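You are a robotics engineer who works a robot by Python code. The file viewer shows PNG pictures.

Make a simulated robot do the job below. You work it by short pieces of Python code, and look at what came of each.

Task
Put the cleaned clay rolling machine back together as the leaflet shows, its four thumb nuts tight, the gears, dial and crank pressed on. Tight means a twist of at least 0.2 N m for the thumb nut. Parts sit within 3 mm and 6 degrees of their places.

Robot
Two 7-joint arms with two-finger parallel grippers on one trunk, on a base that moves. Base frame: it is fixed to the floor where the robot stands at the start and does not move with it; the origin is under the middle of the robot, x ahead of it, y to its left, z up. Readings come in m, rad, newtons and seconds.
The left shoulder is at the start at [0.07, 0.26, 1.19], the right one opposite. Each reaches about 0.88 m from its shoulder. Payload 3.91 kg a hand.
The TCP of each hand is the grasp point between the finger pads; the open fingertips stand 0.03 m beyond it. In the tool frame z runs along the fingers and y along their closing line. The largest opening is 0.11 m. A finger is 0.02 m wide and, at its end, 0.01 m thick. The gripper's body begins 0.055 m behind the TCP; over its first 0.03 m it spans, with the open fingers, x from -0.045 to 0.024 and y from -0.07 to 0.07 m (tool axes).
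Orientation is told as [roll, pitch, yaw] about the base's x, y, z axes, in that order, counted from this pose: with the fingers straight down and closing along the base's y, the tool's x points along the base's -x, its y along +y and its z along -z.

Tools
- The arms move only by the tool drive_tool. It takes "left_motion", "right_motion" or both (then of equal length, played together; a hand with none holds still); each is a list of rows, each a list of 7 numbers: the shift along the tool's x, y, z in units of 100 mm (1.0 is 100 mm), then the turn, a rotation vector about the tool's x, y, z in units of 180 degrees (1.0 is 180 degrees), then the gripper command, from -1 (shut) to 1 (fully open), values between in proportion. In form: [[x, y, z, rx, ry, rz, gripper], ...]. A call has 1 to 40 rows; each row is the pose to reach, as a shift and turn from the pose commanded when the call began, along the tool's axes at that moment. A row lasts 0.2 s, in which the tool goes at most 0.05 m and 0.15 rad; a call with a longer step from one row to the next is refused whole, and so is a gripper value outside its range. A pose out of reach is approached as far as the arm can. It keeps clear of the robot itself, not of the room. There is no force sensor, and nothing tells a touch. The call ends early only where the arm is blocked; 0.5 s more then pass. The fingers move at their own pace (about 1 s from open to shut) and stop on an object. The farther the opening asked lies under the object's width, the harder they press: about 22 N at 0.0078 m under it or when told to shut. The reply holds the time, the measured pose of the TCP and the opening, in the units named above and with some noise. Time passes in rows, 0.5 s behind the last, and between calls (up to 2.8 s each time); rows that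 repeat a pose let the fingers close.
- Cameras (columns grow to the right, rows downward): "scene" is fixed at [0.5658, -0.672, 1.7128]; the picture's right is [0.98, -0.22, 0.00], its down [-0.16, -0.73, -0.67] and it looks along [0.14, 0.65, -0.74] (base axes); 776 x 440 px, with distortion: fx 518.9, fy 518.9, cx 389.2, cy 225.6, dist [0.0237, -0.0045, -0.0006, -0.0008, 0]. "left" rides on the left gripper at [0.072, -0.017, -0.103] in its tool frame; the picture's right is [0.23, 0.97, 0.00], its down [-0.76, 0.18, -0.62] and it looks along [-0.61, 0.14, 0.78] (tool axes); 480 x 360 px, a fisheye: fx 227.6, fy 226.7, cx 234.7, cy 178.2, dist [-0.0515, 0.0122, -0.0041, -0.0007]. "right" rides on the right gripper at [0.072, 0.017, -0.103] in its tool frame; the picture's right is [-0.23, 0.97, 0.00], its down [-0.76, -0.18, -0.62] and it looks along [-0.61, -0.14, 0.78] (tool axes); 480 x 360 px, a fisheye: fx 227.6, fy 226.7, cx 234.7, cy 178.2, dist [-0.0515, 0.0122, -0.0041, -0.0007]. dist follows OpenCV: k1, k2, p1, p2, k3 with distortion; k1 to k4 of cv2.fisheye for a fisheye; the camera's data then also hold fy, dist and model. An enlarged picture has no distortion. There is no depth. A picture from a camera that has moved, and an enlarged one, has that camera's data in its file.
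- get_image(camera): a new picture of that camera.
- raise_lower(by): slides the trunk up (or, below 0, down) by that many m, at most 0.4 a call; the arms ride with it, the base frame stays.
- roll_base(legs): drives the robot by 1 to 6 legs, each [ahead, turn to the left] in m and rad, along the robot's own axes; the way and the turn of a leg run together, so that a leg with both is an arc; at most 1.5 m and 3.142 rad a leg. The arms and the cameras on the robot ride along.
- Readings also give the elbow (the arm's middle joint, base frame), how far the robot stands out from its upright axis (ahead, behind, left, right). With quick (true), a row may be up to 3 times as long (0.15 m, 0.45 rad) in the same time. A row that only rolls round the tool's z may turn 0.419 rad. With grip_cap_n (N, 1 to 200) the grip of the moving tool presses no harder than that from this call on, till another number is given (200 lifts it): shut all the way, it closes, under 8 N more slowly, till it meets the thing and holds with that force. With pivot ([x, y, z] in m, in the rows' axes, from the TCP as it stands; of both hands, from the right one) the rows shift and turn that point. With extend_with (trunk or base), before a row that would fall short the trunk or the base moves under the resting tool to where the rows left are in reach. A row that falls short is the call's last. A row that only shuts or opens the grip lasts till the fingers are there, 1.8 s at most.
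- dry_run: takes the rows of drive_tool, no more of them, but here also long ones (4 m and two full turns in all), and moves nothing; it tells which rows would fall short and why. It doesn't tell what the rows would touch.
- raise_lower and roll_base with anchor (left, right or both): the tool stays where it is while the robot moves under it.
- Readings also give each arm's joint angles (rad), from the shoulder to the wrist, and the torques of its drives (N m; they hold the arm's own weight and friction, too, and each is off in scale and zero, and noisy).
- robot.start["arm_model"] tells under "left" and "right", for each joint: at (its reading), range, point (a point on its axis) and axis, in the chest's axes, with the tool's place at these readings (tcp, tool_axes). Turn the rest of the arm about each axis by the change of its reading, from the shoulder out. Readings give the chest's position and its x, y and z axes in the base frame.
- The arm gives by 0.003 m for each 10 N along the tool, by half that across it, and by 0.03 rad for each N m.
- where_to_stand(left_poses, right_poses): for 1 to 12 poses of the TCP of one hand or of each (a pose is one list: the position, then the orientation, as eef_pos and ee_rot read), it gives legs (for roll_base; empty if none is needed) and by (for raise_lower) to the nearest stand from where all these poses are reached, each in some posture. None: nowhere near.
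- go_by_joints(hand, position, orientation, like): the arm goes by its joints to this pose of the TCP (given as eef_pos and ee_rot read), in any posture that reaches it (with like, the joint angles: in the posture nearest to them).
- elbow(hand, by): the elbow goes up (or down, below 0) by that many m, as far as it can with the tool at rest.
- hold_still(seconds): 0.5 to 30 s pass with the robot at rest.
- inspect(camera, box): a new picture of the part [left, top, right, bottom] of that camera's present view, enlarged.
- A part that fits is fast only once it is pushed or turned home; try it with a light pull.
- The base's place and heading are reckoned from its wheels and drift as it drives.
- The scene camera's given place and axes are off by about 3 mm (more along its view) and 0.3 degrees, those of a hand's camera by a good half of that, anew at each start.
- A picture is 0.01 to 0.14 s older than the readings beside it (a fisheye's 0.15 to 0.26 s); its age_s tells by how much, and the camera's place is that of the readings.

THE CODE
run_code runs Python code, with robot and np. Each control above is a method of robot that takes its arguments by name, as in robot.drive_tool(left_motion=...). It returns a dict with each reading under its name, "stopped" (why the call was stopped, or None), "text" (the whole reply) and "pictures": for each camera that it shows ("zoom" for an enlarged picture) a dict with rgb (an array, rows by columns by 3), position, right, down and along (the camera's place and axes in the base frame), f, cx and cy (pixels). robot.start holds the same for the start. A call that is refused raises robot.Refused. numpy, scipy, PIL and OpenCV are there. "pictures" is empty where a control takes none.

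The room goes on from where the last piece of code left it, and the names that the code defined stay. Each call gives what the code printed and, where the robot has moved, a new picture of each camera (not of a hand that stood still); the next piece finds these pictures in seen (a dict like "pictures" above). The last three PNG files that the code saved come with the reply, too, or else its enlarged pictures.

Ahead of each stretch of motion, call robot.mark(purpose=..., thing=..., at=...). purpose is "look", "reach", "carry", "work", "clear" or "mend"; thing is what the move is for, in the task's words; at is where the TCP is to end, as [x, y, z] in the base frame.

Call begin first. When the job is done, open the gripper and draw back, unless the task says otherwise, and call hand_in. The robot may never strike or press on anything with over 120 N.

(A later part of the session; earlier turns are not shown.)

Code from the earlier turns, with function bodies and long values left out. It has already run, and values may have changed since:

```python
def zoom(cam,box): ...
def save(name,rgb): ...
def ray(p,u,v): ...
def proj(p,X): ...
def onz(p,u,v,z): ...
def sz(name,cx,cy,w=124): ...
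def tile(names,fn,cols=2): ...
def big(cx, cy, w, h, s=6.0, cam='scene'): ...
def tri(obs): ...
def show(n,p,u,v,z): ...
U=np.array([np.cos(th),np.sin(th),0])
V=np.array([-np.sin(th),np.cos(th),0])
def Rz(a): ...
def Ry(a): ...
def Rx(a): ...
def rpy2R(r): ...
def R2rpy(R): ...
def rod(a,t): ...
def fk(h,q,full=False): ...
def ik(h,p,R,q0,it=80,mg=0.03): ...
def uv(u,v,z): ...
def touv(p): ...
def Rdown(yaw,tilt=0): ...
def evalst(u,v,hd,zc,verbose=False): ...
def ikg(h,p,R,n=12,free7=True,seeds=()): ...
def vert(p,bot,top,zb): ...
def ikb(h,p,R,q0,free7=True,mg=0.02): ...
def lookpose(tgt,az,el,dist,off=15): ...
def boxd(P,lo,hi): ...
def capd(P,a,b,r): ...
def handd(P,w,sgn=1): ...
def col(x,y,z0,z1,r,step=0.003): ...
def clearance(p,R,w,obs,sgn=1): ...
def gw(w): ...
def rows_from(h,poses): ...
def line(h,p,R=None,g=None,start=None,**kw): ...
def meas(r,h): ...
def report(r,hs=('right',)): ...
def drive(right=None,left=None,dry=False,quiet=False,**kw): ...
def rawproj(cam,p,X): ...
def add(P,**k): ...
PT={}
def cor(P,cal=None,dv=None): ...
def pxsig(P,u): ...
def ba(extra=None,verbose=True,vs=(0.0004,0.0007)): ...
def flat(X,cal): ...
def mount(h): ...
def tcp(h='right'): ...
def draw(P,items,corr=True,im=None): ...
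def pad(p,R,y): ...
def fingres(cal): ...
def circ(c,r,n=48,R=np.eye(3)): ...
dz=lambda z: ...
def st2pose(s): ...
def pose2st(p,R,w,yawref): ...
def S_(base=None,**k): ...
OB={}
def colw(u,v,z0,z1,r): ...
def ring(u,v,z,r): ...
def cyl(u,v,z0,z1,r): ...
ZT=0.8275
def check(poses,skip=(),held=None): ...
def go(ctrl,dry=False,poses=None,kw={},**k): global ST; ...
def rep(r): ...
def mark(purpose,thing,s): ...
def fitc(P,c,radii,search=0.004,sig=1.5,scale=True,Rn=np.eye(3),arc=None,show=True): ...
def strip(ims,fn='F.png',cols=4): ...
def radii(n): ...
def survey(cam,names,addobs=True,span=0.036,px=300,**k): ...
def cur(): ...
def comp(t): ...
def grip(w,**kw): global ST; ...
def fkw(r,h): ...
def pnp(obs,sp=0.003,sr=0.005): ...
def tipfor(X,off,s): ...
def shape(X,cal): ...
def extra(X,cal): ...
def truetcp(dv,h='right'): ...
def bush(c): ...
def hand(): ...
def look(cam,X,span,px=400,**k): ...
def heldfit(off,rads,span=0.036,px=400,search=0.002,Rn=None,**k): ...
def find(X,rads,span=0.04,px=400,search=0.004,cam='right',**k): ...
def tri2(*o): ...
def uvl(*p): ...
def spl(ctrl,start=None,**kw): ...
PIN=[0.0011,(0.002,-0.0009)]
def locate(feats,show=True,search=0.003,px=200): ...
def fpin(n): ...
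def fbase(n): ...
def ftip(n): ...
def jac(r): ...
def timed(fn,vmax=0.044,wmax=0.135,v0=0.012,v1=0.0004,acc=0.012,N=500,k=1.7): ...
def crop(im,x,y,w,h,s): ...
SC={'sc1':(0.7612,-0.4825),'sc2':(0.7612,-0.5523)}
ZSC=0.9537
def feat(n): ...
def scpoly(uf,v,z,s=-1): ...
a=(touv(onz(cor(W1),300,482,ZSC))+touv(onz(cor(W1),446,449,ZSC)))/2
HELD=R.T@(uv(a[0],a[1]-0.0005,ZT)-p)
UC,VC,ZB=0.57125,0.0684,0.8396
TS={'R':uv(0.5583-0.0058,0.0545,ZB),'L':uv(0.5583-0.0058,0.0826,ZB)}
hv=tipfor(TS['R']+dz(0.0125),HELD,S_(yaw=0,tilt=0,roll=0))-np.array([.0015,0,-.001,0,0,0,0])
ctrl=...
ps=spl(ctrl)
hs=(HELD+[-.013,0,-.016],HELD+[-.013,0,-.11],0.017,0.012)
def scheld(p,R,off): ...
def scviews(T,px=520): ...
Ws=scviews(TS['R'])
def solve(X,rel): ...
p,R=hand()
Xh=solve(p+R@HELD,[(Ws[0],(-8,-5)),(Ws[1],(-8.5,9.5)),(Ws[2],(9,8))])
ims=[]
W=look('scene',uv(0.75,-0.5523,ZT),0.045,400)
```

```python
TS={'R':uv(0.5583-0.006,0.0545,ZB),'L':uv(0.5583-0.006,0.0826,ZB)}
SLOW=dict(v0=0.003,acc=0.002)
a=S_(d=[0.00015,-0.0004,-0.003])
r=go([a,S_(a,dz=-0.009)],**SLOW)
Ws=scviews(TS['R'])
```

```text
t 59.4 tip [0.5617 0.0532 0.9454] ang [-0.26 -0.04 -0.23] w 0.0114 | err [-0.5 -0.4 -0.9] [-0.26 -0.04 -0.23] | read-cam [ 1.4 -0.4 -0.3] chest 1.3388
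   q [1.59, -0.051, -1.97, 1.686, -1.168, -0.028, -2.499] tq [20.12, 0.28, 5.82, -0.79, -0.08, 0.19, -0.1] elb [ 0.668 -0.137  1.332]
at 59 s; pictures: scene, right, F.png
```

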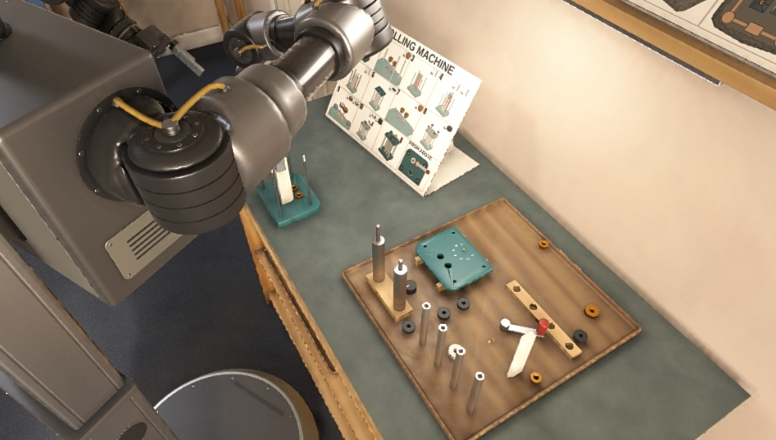

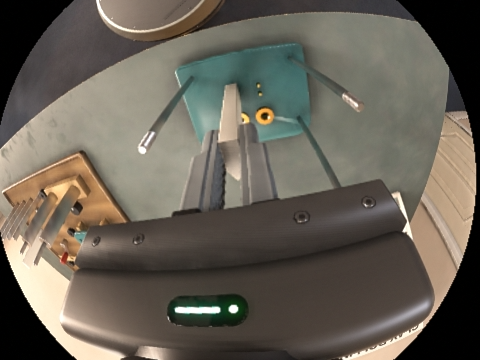

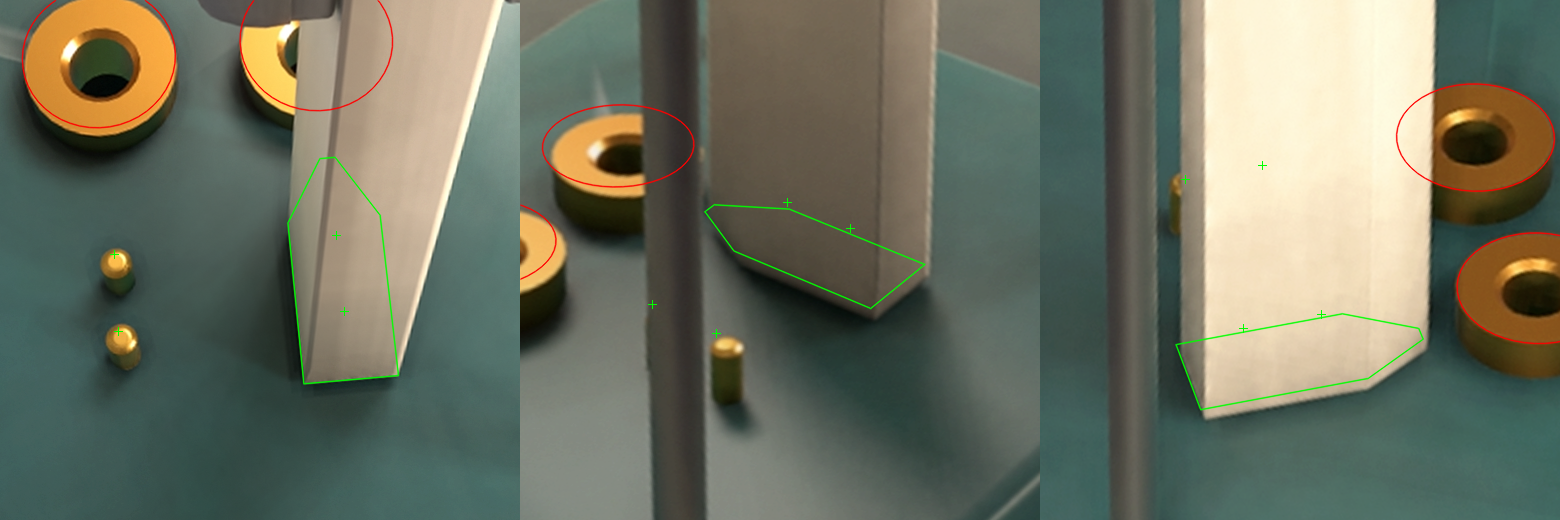

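```python
OB['scR']=np.vstack([colw(u,0.0545,ZB,0.96,0.006) for u in(0.558,0.568,0.576)])
mark('clear','first scraper',S_(z=1.0))
grip(0.024)
gs=S_(p=[SC['sc2'][0]-0.010,SC['sc2'][1]+0.001,ZSC-0.020],yaw=-180,tilt=0,roll=0,w=0.03);hv=S_(gs,z=ZSC+0.008)
ctrl=[S_(z=1.04),S_(u=0.68,v=-0.14,z=1.05,yaw=-65),S_(hv,v=-0.48,z=1.03,yaw=-172),hv]
ps=spl(ctrl);check(ps);rr=drive(right=ps+spl([gs],start=hv),dry=True)
if rr.get('every row is in reach') is not None or 'every row' in rr['text']:
    mark('reach','second scraper',gs);r=go(ctrl)
    W1=look('right',uv(0.748,-0.5523,ZSC),0.05,500);W2=look('left',uv(0.565,0.06,0.90),0.17,500)
    strip([draw(W1,[scpoly(*SC['sc2'],ZSC)]),draw(W2,[scpoly(0.5523,0.0545,z,1) for z in(ZB,ZB+0.1262)])])
```

```text
t 60.2 tip [0.5624 0.0523 0.9445] ang [-0.24 -0.02 -0.05] w 0.0242 | err [ 0.2 -1.3 -1.8] [-0.24 -0.02 -0.05] | read-cam [ 0.8 -2.   1.3] chest 1.3387
   q [1.588, -0.049, -1.972, 1.688, -1.168, -0.03, -2.501] tq [20.52, -0.14, 6.7, -1.24, 0.08, 0.15, -0.07] elb [ 0.666 -0.136  1.331]
clear {'FR': (16.3, 'fing'), 'BR': (29.1, 'tip'), 'scR': (4.5, 'tip'), 'sc2': (13.1, 'tip')}
dry 33 every row is in reach
t 67.1 tip [ 0.7506 -0.551   0.9606] ang [-179.72    0.1    -0.04] w 0.0301 | err [-0.6  0.3 -1.1] [ 0.28  0.1  -0.04] | read-cam [-0.4 -1.2 -0.9] chest 1.3432
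   q [1.85, 1.548, -2.183, 1.749, -1.239, -0.054, -0.904] tq [7.37, -5.83, 6.88, -0.67, 0.19, 0.0, -0.06] elb [ 0.564 -0.674  1.335]
at 67 s; pictures: scene, right, F.png
```

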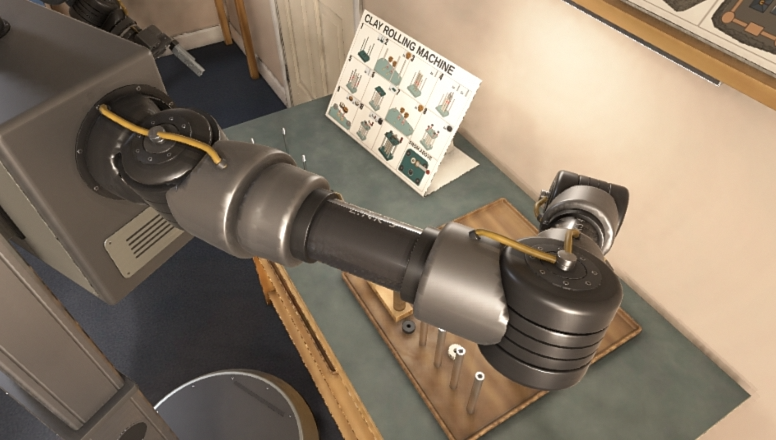

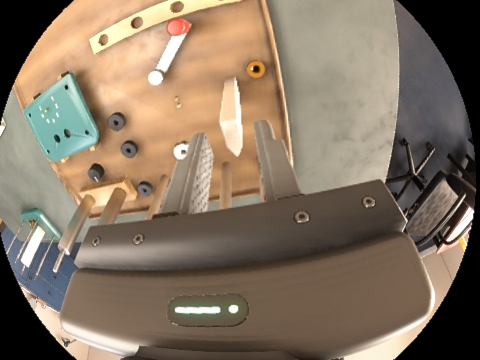

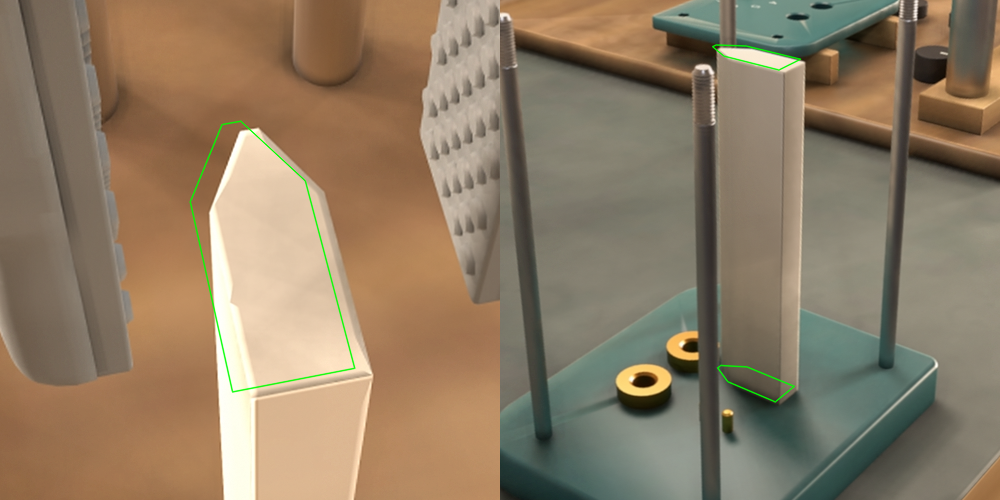

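```python
a=(touv(onz(cor(W1),250,399,ZSC))+touv(onz(cor(W1),372,376,ZSC)))/2;print(a)
gs=S_(gs,u=a[0]-0.011,v=a[1],z=ZSC-0.017)
go([gs]);r=grip(0)
W1=look('right',uv(a[0],a[1],ZT+0.003),0.04,400);W2=look('right',uv(a[0],a[1],ZSC),0.04,400)
it=[scpoly(a[0],a[1],ZSC),scpoly(a[0],a[1],ZT)]
strip([draw(W,it) for W in(W1,W2)])
p,R=hand();HELD=R.T@(uv(a[0],a[1],ZT)-p);print(HELD)
OB.pop('sc2')
hv=tipfor(TS['L']+dz(0.0125),HELD,S_(yaw=0,tilt=0,roll=0))-np.array([.001,0,-.0015,0,0,0,0])
ctrl=[S_(dz=0.09),S_(u=0.76,v=-0.25,z=1.03,yaw=-110),S_(hv,u=0.70,v=0.0,z=1.03,yaw=-30),S_(hv,u=0.66,dv=0.003,z=1.02,yaw=0),S_(hv,u=0.585,dv=0.003,z=1.01),S_(hv,z=1.0),hv]
ps=spl(ctrl);hs=(HELD+[-.013,0,-.016],HELD+[-.013,0,-.11],0.017,0.012)
check(ps,held=hs);drive(right=ps,dry=True)
```

```text
[ 0.7624 -0.5508  0.9537]
t 68.0 tip [ 0.7501 -0.5517  0.9377] ang [-180.1    -0.05   -0.06] w 0.0301 | err [-1.3 -0.9  1. ] [-0.1  -0.05 -0.06] | read-cam [ 1.  -0.9 -1. ] chest 1.3432
   q [1.78, 1.517, -2.22, 1.719, -1.134, -0.052, -0.901] tq [7.91, -4.33, 6.52, -1.1, 0.25, 0.14, -0.09] elb [ 0.572 -0.667  1.331]
t 68.7 tip [ 0.7502 -0.5516  0.9375] ang [-180.15   -0.09   -0.07] w 0.0115 | err [-1.2 -0.8  0.8] [-0.15 -0.09 -0.07] | read-cam [ 1.1 -0.9 -1.1] chest 1.3432
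   q [1.78, 1.517, -2.22, 1.717, -1.134, -0.052, -0.901] tq [8.06, -4.57, 6.59, -1.03, 0.11, 0.04, -0.04] elb [ 0.572 -0.667  1.331]
[0.011  0.     0.1392]
clear {'scR': (5.3, 'held'), 'BL': (15.7, 'held'), 'bR': (23.2, 'held'), 'FL': (19.7, 'fing'), 'bL': (15.6, 'held'), 'pins': (6.0, 'held')}
dry 31 every row is in reach
at 69 s; pictures: scene, right, F.png
```

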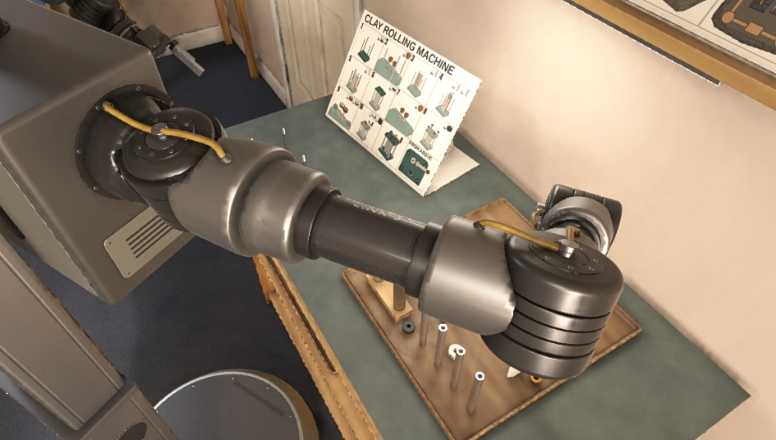

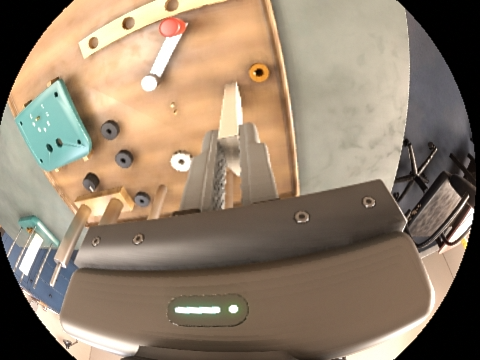

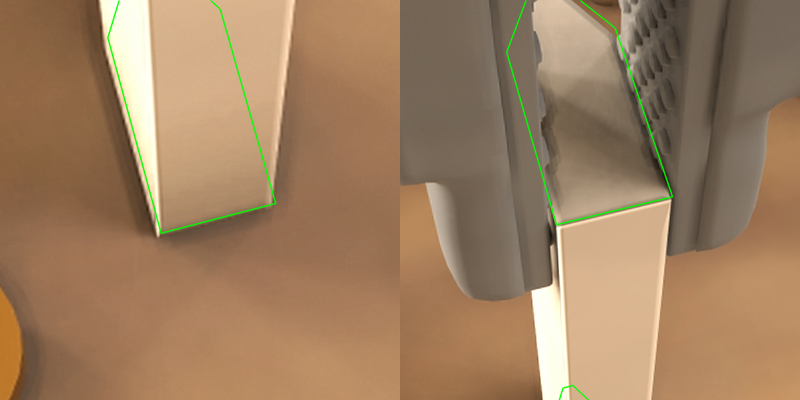

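```python
HELD=HELD+[0.0002,0.0003,0]
mark('carry','second scraper',S_(hv,dz=-0.0125))
r=go(ctrl)
Ws=scviews(TS['L'])
```

```text
t 75.1 tip [0.5629 0.0817 0.9627] ang [-0.18 -0.08  0.02] w 0.0115 | err [ 0.6 -0.9 -0.1] [-0.18 -0.08  0.02] | read-cam [-1.1  0.9 -1.3] chest 1.3362
   q [1.682, -0.14, -2.039, 1.602, -1.086, 0.096, -2.491] tq [20.71, 1.96, 6.19, -1.69, 0.21, 0.01, 0.0] elb [ 0.647 -0.111  1.362]
at 75 s; pictures: scene, right, F.png
```

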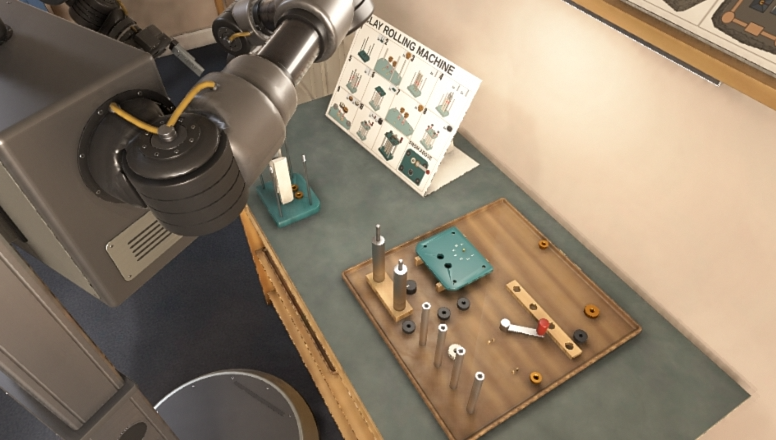

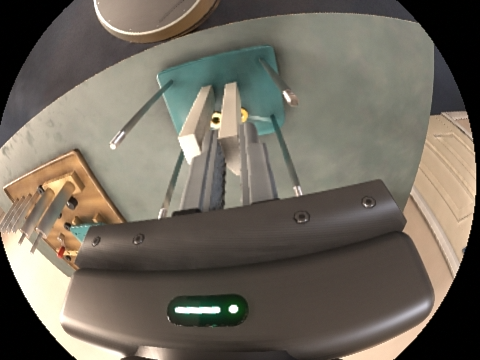

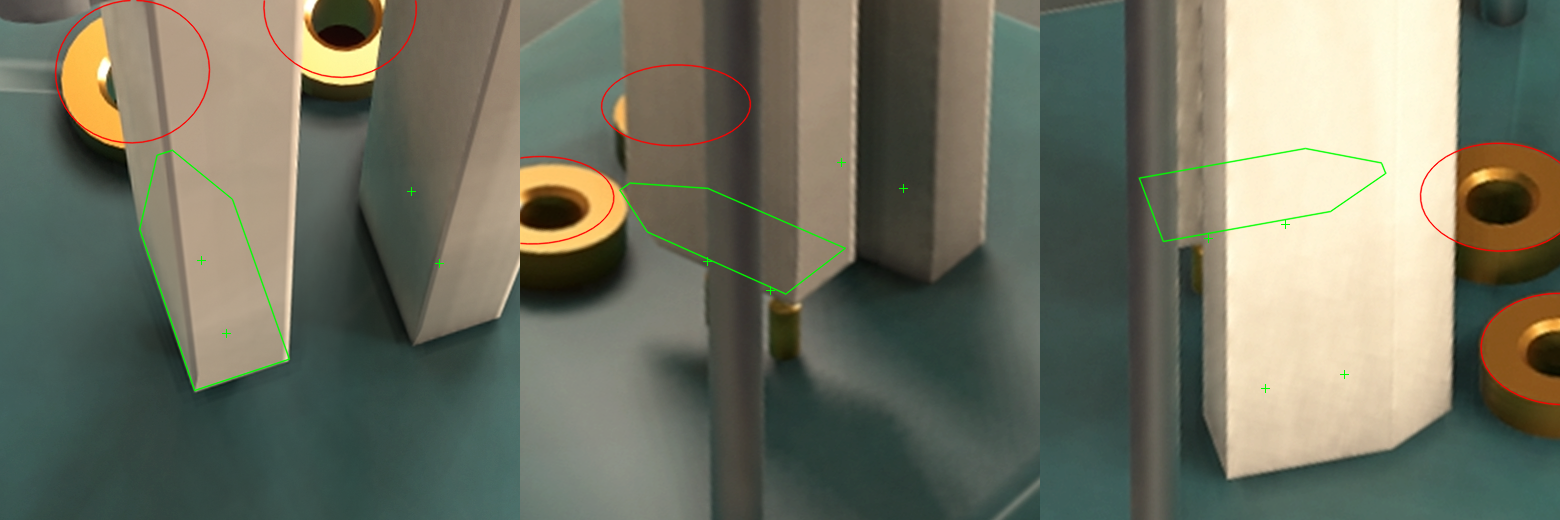

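```python
print(proj(cor(Ws[0]),scpoly(0.5523,0.0545,ZB,1)[:2]),proj(cor(Ws[1]),scpoly(0.5523,0.0545,ZB,1)[:2]),proj(cor(Ws[2]),scpoly(0.5523,0.0545,ZB,1)[:2]))
p,R=hand();Xh=solve(p+R@HELD,[(Ws[0],(-5.5,-5)),(Ws[1],(-3.5,1.5)),(Ws[2],(None,7))])
print('held-target',touv(Xh-TS['L'])*1000)
```

```text
[[406.2293 337.8572]
 [494.3003 308.6508]] [[392.6133 275.3118]
 [446.4331 232.6487]] [[165.8031 409.2808]
 [190.4903 474.7799]]
d [ 0.87 -0.07 -0.93] res [ 0.46  0.01 -0.23  0.24 -0.29]
held-target [-0.3309  0.2251 13.0658]
at 75 s; pictures: none, as the robot has not moved
```

```python
a=S_(d=[0.0005,-0.0004,-0.004])
r=go([a,S_(a,dz=-0.0095)],**SLOW)
Ws=scviews(TS['L'])
W=look('right',uv(0.555,0.068,0.96),0.06,400);strip([W['rgb']],'G.png')
```

```text
t 76.4 tip [0.5632 0.083  0.9494] ang [-0.25 -0.04  0.06] w 0.0114 | err [0.4 0.8 0.1] [-0.25 -0.04  0.06] | read-cam [-0.3 -1.4 -0.1] chest 1.3363
   q [1.658, -0.147, -2.056, 1.58, -1.075, 0.084, -2.505] tq [18.53, 0.35, 4.93, -1.87, 0.24, 0.02, -0.07] elb [ 0.647 -0.111  1.353]
at 76 s; pictures: scene, right, F.png, G.png
```

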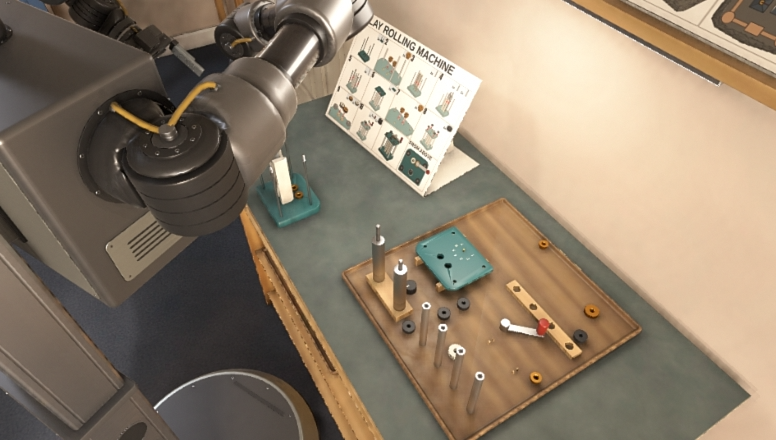

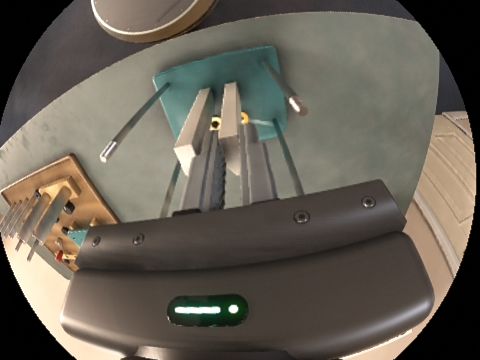

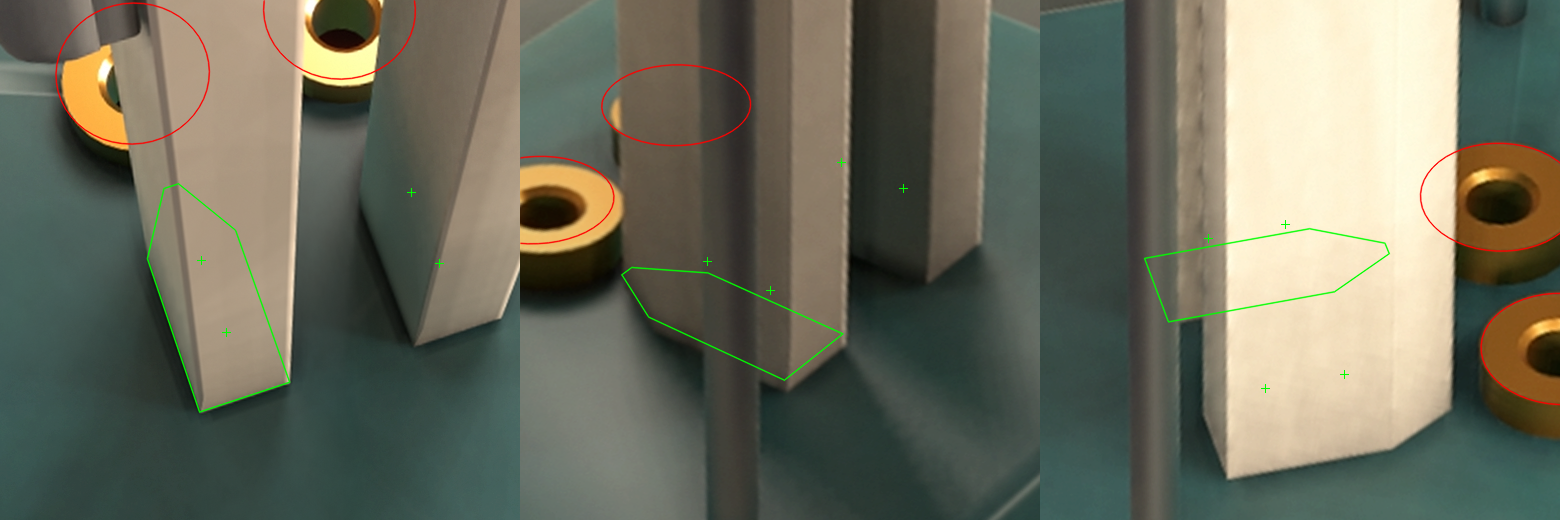

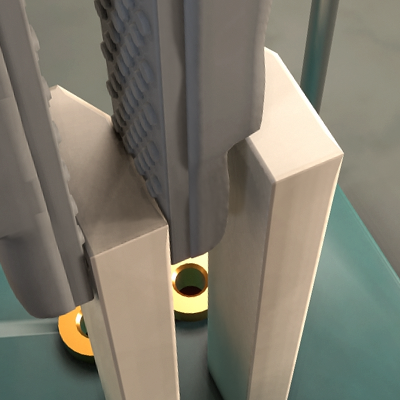

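```python
ims=[]
for n in('r1','r2'):
    X=PT[n].copy();X[2]=0.966
    P=look('scene',X,0.045,400);u,k,ov=fitc(P,X,[0.013],search=0.004);ims.append(ov)
    d=ray(cor(P),*u);c=cor(P)['position'];t=((X-c)[:2]@d[:2])/(d[:2]@d[:2]);print(n,'body top',touv(c+t*d),'r',0.013*k)
    X[2]=0.845;P=look('scene',X,0.045,400);u,k,ov=fitc(P,X,[0.013],search=0.004,arc=(190,350),scale=False);ims.append(ov)
    d=ray(cor(P),*u);t=((X-c)[:2]@d[:2])/(d[:2]@d[:2]);print(n,'body bottom',touv(c+t*d))
strip(ims)
OB['scL']=np.vstack([colw(u,0.0826,ZB,0.96,0.006) for u in(0.558,0.568,0.576)])
b=touv(PT['r2']);gr=S_(p=[b[0],b[1],0.969],yaw=-100,tilt=0,roll=0,w=0.026);hv=S_(gr,z=b[2]+0.008)
rel=S_(w=0.017)
ctrl=[S_(rel,z=1.05),S_(rel,u=0.64,v=-0.12,z=1.06,yaw=-50),S_(hv,v=-0.31,z=1.05,yaw=-95),hv]
ps=spl(ctrl,start=rel);check(ps);drive(right=ps+spl([gr,S_(gr,dz=0.05)],start=hv),dry=True)
```

```text
r1 body top [ 0.6374 -0.2524  0.9618] r 0.012240194560783662
r1 body bottom [ 0.6377 -0.2526  0.8439]
r2 body top [ 0.6378 -0.3324  0.9615] r 0.012163145842458714
r2 body bottom [ 0.6379 -0.3324  0.8437]
clear {'FL': (19.7, 'fing'), 'scR': (5.3, 'tip'), 'scL': (-3.9, 'tip'), 'r2': (12.9, 'tip')}
dry 22 every row is in reach
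at 76 s; pictures: scene, F.png
```

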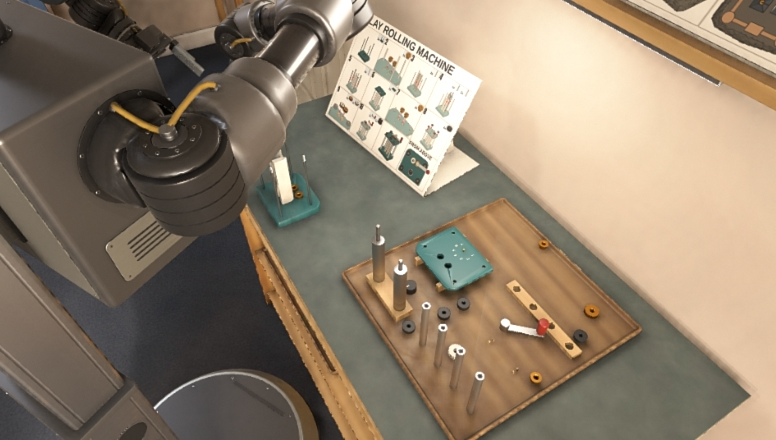

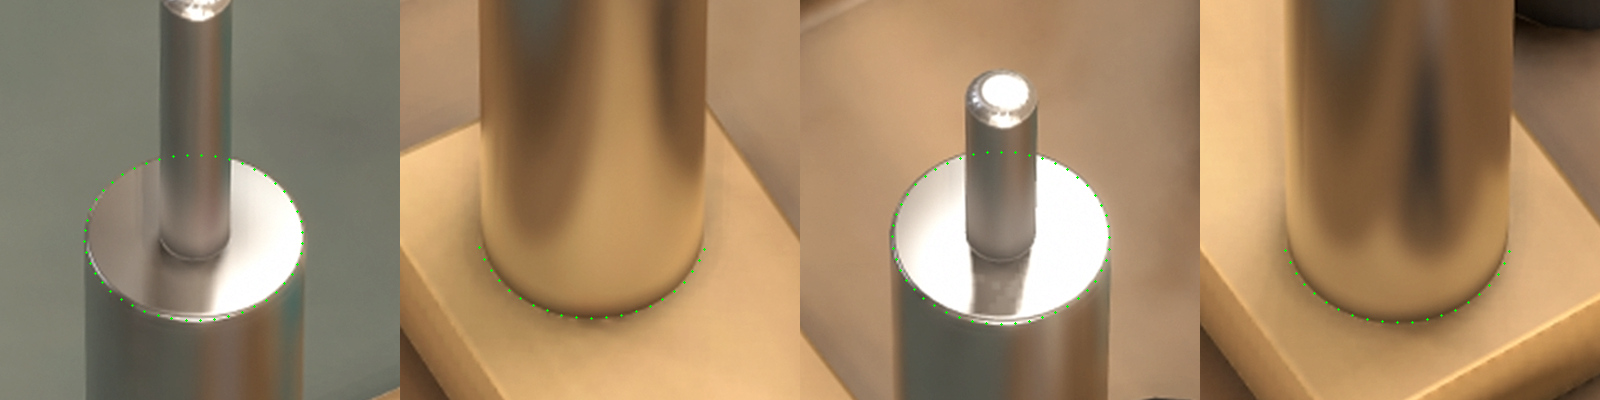

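```python
for n in('r1','r2'): a=touv(PT[n]);OB[n]=np.vstack([colw(a[0],a[1],0.96,a[2]-0.003,0.004),cyl(a[0],a[1],0.845,0.9617,0.0125)])
gr=S_(gr,z=0.9667)
mark('clear','second scraper',S_(z=1.0));grip(0.017)
mark('reach','roller with the short shaft',gr);r=go(ctrl)
SH=[0.0029,(0.004,-0.0011)]
Y,ov=find(PT['r2'],SH,span=0.025,search=0.003)
Y2,ov2=find(uv(*touv(PT['r2'])[:2],0.9617),[0.0122],span=0.04,search=0.003)
W2=look('left',uv(0.565,0.07,0.90),0.17,400)
strip([ov,ov2,draw(W2,[scpoly(0.5523,v,z,1) for z in(ZB,ZB+0.1262) for v in(0.0545,0.0826)])])
```

```text
t 77.2 tip [0.5619 0.083  0.9476] ang [-0.1  -0.07  0.21] w 0.0173 | err [-0.9  0.8 -1.7] [-0.1  -0.07  0.21] | read-cam [ 1.4 -0.5 -1.4] chest 1.3361
   q [1.655, -0.148, -2.059, 1.578, -1.073, 0.08, -2.505] tq [21.06, 1.63, 6.49, -1.45, 0.16, -0.01, -0.03] elb [ 0.646 -0.108  1.354]
t 81.1 tip [ 0.6375 -0.3342  0.9938] ang [-100.06   -0.21    0.08] w 0.0262 | err [-0.3 -1.8 -2.1] [-0.06 -0.21  0.08] | read-cam [ 1.5 -1.4 -0.6] chest 1.3402
   q [1.824, 1.082, -2.187, 2.429, -1.222, -0.209, -1.211] tq [12.5, -3.38, 4.86, 0.08, 0.09, 0.12, -0.01] elb [ 0.683 -0.547  1.373]
found [ 0.6376 -0.332   0.9879] shift [-0.2  0.4  0. ] scale 1.009
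found [ 0.6375 -0.3317  0.9617] shift [-0.2  0.7  0. ] scale 1.0
at 81 s; pictures: scene, right, F.png
```

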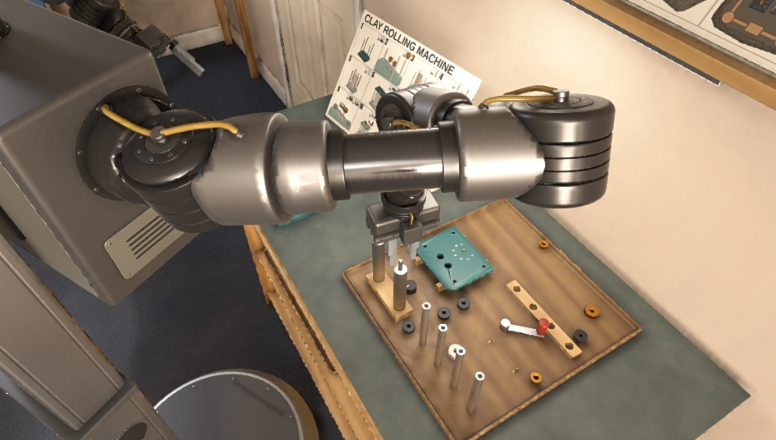

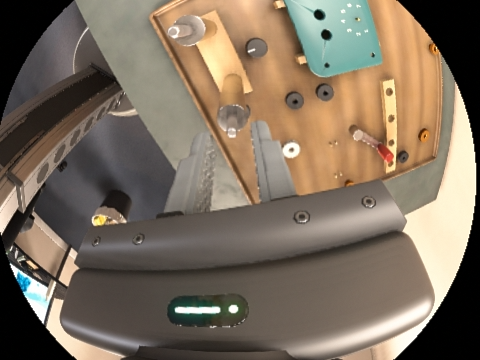

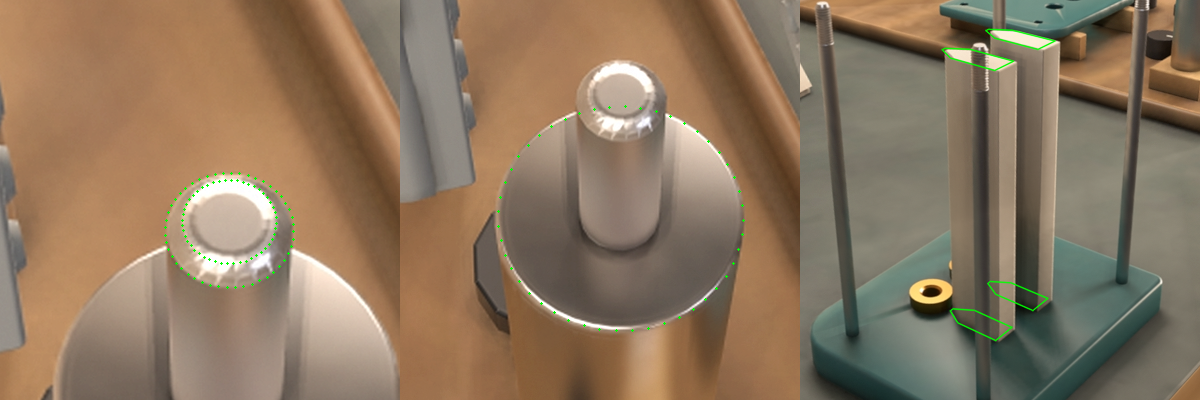

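```python
y=touv(Y2);gr=S_(gr,u=y[0],v=y[1]+0.0008,z=0.968)
go([gr]);r=grip(0)
p,R=hand()
top,ov=heldfit(R.T@(uv(y[0],y[1],0.9617)-p),[0.0122],search=0.003,arc=(190,350),scale=False)
bot,ov2=heldfit(R.T@(uv(y[0],y[1],0.8436)-p),[0.0125],search=0.003,arc=(190,350),scale=False)
strip([ov,ov2])
HELD=bot;OB.pop('r2')
hv=tipfor(PT['bL']+dz(0.019)+U*0.003,HELD,S_(yaw=-180,tilt=0,roll=0))-np.array([.001,0,-.002,0,0,0,0])
ctrl=[S_(dz=0.06),S_(u=0.70,v=-0.31,z=1.03,dyaw=-10),S_(hv,u=0.70,v=-0.05,z=1.03,yaw=-160),S_(hv,u=0.67,z=1.025),S_(hv,du=0.005,z=1.02),hv]
ps=spl(ctrl);hs=(HELD+[0,0,0.002],HELD+[0,0,-.11],0.0125,0.008)
check(ps,held=hs);drive(right=ps,dry=True);print(hv)
```

```text
t 82.2 tip [ 0.6363 -0.3316  0.9675] ang [-100.05   -0.23    0.13] w 0.0262 | err [-1.2 -0.7 -0.5] [-0.05 -0.23  0.13] | read-cam [ 0.5 -1.1 -0.1] chest 1.3402
   q [1.733, 1.065, -2.194, 2.382, -1.175, -0.281, -1.25] tq [12.63, -2.15, 5.08, 0.47, 0.21, 0.0, -0.07] elb [ 0.686 -0.538  1.357]
t 83.0 tip [ 0.6365 -0.3313  0.9674] ang [-100.04   -0.21    0.13] w 0.0076 | err [-1.  -0.4 -0.6] [-0.04 -0.21  0.13] | read-cam [ 0.6 -1.2 -0.1] chest 1.3417
   q [1.733, 1.065, -2.194, 2.381, -1.173, -0.281, -1.251] tq [13.15, -1.72, 5.06, 0.4, 0.11, 0.02, -0.05] elb [ 0.682 -0.537  1.359]
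held [-0.95 -0.05 36.3 ] was [-0.79  0.14 36.3 ] scale 1
held [ -0.57  -0.09 154.4 ] was [ -0.79   0.14 154.4 ] scale 1
clear {'nut1': (23.2, 'held'), 'scR': (17.5, 'held'), 'scL': (3.8, 'held'), 'BL': (21.5, 'tip'), 'bR': (13.5, 'held'), 'bL': (7.4, 'held'), 'pins': (21.2, 'held')}
dry 18 every row is in reach
[   0.5989    0.0827    0.9906 -180.        0.        0.        0.    ]
at 83 s; pictures: scene, right, F.png
```

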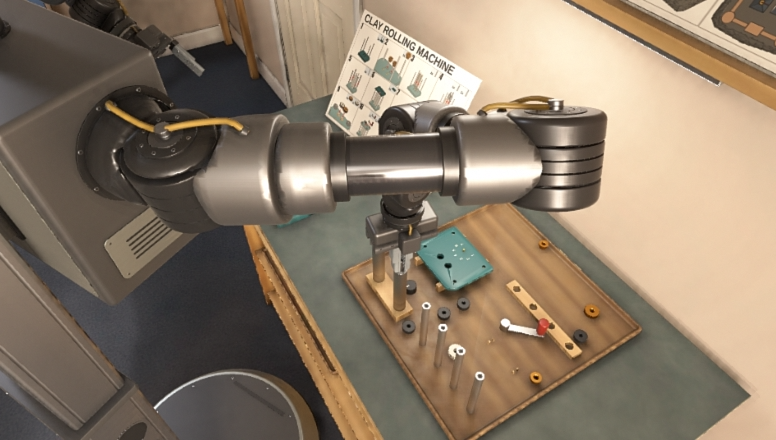

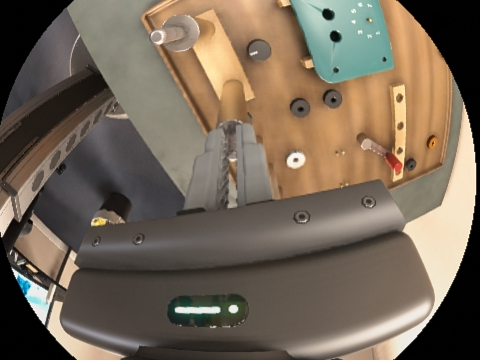

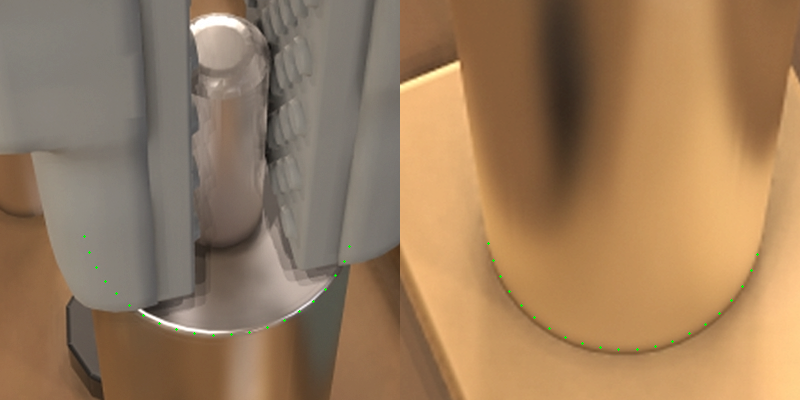

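```python
hv=S_(hv,du=0.002)
ctrl=[S_(dz=0.02),S_(dz=0.06),S_(u=0.70,v=-0.31,z=1.03,dyaw=-10),S_(hv,u=0.70,v=-0.05,z=1.03,yaw=-160),S_(hv,u=0.68,z=1.025),S_(hv,du=0.012,z=1.015),hv]
mark('carry','roller with the short shaft',S_(hv,du=-0.004,dz=-0.021))
r=go(ctrl,v0=0.008,acc=0.008,vmax=0.04)
def rollviews(T,px=520,cams=('right','left','scene')):
    p,R=hand();X=p+R@HELD
    it=[circ(X,.0125),circ(X-dz(0.01),.004)]+[(circ(PT[n],.01),(255,0,0)) for n in('bL','bR')]
    Ws=[look(c,T+dz(0.008)+V*(0.0684-T@V)*0.5,0.065,px) for c in cams]
    strip([draw(W,it) for W in Ws]);return Ws
Ws=rollviews(PT['bL'])
```

```text
t 87.4 tip [0.6001 0.0821 0.9889] ang [-179.82   -0.15   -0.12] w 0.0076 | err [-0.8 -0.6 -1.8] [ 0.18 -0.15 -0.12] | read-cam [ 1.3  0.2 -0.3] chest 1.3381
   q [1.663, -0.066, -1.929, 1.524, -1.211, 0.112, 0.499] tq [22.77, 1.27, 7.1, -1.85, 0.13, 0.09, -0.06] elb [ 0.662 -0.133  1.361]
at 87 s; pictures: scene, right, F.png
```

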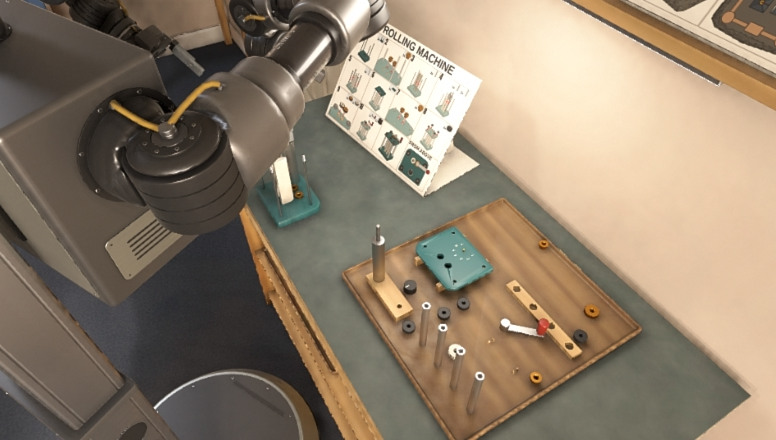

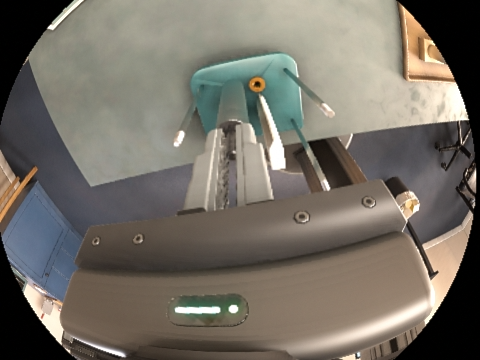

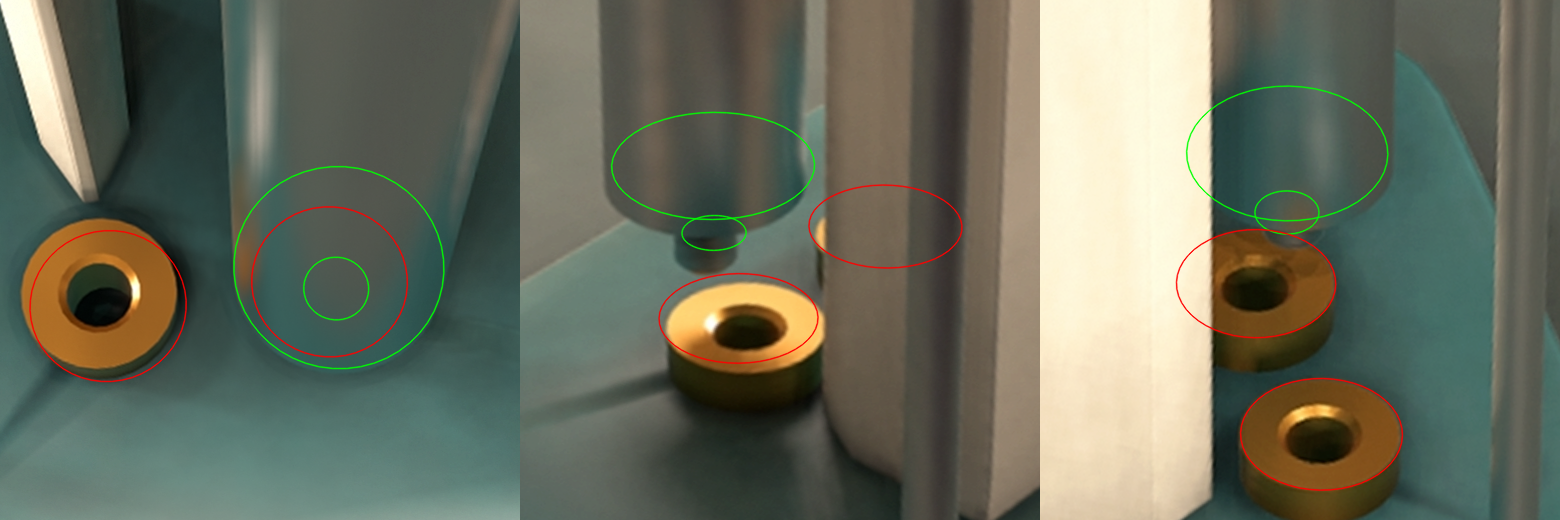

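```python
p,R=hand();Xh=solve(p+R@HELD,[(Ws[0],(8,14)),(Ws[1],(-17,7)),(Ws[2],(7,12))])
e=touv(Xh-PT['bL']);print('held-target',e*1000)
```

```text
d [ 1.46  0.65 -1.95] res [-0.18  0.19  0.6   0.55  0.33 -0.74]
held-target [ 5.4618  0.6542 19.0451]
at 87 s; pictures: none, as the robot has not moved
```

```python
a=S_(d=[-0.0054,-0.0008,-0.003])
r=go([a,S_(a,dz=-0.003),S_(a,dz=-0.0163)],**SLOW)
Ws=rollviews(PT['bL'])
```

```text
t 89.0 tip [0.5951 0.0823 0.9708] ang [-179.82   -0.12   -0.08] w 0.0076 | err [-0.4  0.5 -0.5] [ 0.18 -0.12 -0.08] | read-cam [ 0.8 -1.  -1.8] chest 1.3381
   q [1.628, -0.075, -1.944, 1.515, -1.197, 0.08, 0.499] tq [22.47, 0.4, 6.69, -1.35, 0.2, 0.02, -0.02] elb [ 0.663 -0.127  1.349]
at 89 s; pictures: scene, right, F.png
```

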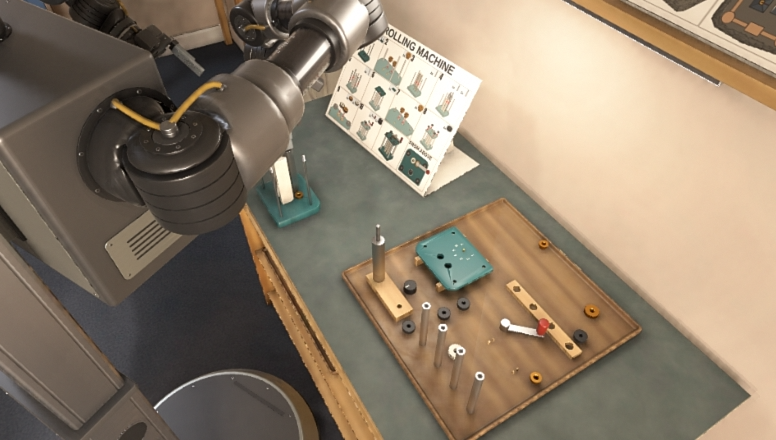

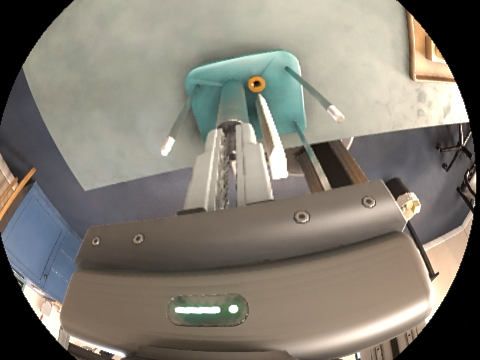

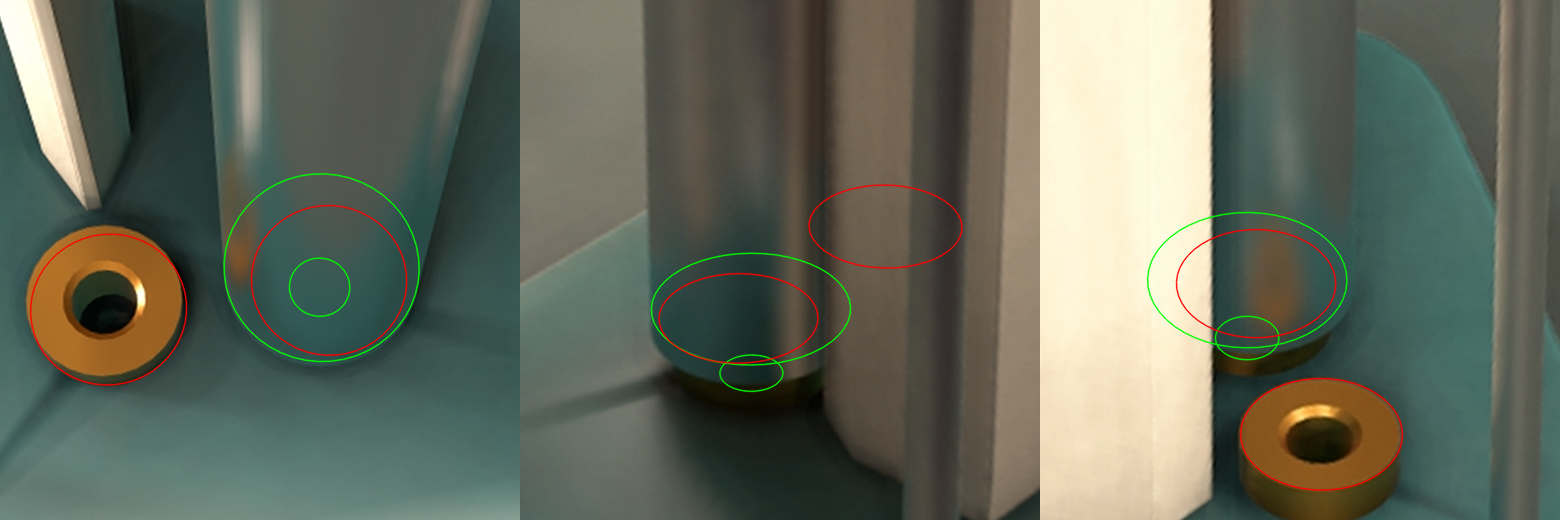

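```python
a=touv(PT['bL']);OB['rL']=np.vstack([colw(a[0],a[1],0.96,0.987,0.004),cyl(a[0],a[1],0.846,0.9637,0.0125)])
mark('clear','roller with the short shaft',S_(z=1.02));grip(0.018)
b=touv(PT['r1']);gr=S_(p=[b[0],b[1]+0.001,0.968],yaw=-140,tilt=0,roll=0,w=0.026);hv=S_(gr,z=b[2]+0.008)
ctrl=[S_(z=1.05),S_(u=0.63,v=-0.10,z=1.07,yaw=-160),S_(hv,dv=0.01,z=1.06,yaw=-142),hv]
ps=spl(ctrl);check(ps);rr=drive(right=ps+spl([gr,S_(gr,dz=0.05)],start=hv),dry=True)
if 'every row' in rr['text']:
    mark('reach','roller with the long shaft',gr);r=go(ctrl)
    Y,ov=find(PT['r1'],SH,span=0.025,search=0.003)
    Y2,ov2=find(uv(*touv(PT['r1'])[:2],0.9617),[0.0122],span=0.04,search=0.003)
    W2=look('left',uv(0.58,0.07,0.91),0.18,400)
    strip([ov,ov2,draw(W2,[circ(PT['bL']+dz(z),0.0125) for z in(0,0.1185)])])
```

```text
t 89.7 tip [0.5951 0.0816 0.9697] ang [-179.94   -0.11   -0.15] w 0.018 | err [-0.4 -0.3 -1.7] [ 0.06 -0.11 -0.15] | read-cam [ 0.6 -0.3 -1.2] chest 1.3381
   q [1.628, -0.073, -1.944, 1.518, -1.197, 0.079, 0.503] tq [21.48, 0.65, 6.51, -1.81, 0.09, 0.14, -0.11] elb [ 0.663 -0.127  1.349]
clear {'BL': (16.3, 'fing'), 'scR': (15.2, 'tip'), 'scL': (15.1, 'tip'), 'rL': (3.4, 'tip'), 'r1': (12.9, 'tip')}
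dry 19 every row is in reach
t 92.9 tip [ 0.638  -0.2518  1.0097] ang [-140.19    0.01   -0.15] w 0.0262 | err [ 0.4 -0.3 -1.9] [-0.19  0.01 -0.15] | read-cam [0.2 0.3 0.9] chest 1.3371
   q [1.827, 0.81, -2.107, 2.403, -1.208, -0.133, -0.264] tq [15.56, -2.69, 4.99, -0.29, 0.1, -0.04, -0.01] elb [ 0.717 -0.451  1.394]
found [ 0.6373 -0.2532  1.0036] shift [-0.3 -0.7  0. ] scale 0.997
found [ 0.6368 -0.2531  0.9617] shift [-0.7 -0.6  0. ] scale 0.995
at 93 s; pictures: scene, right, F.png
```

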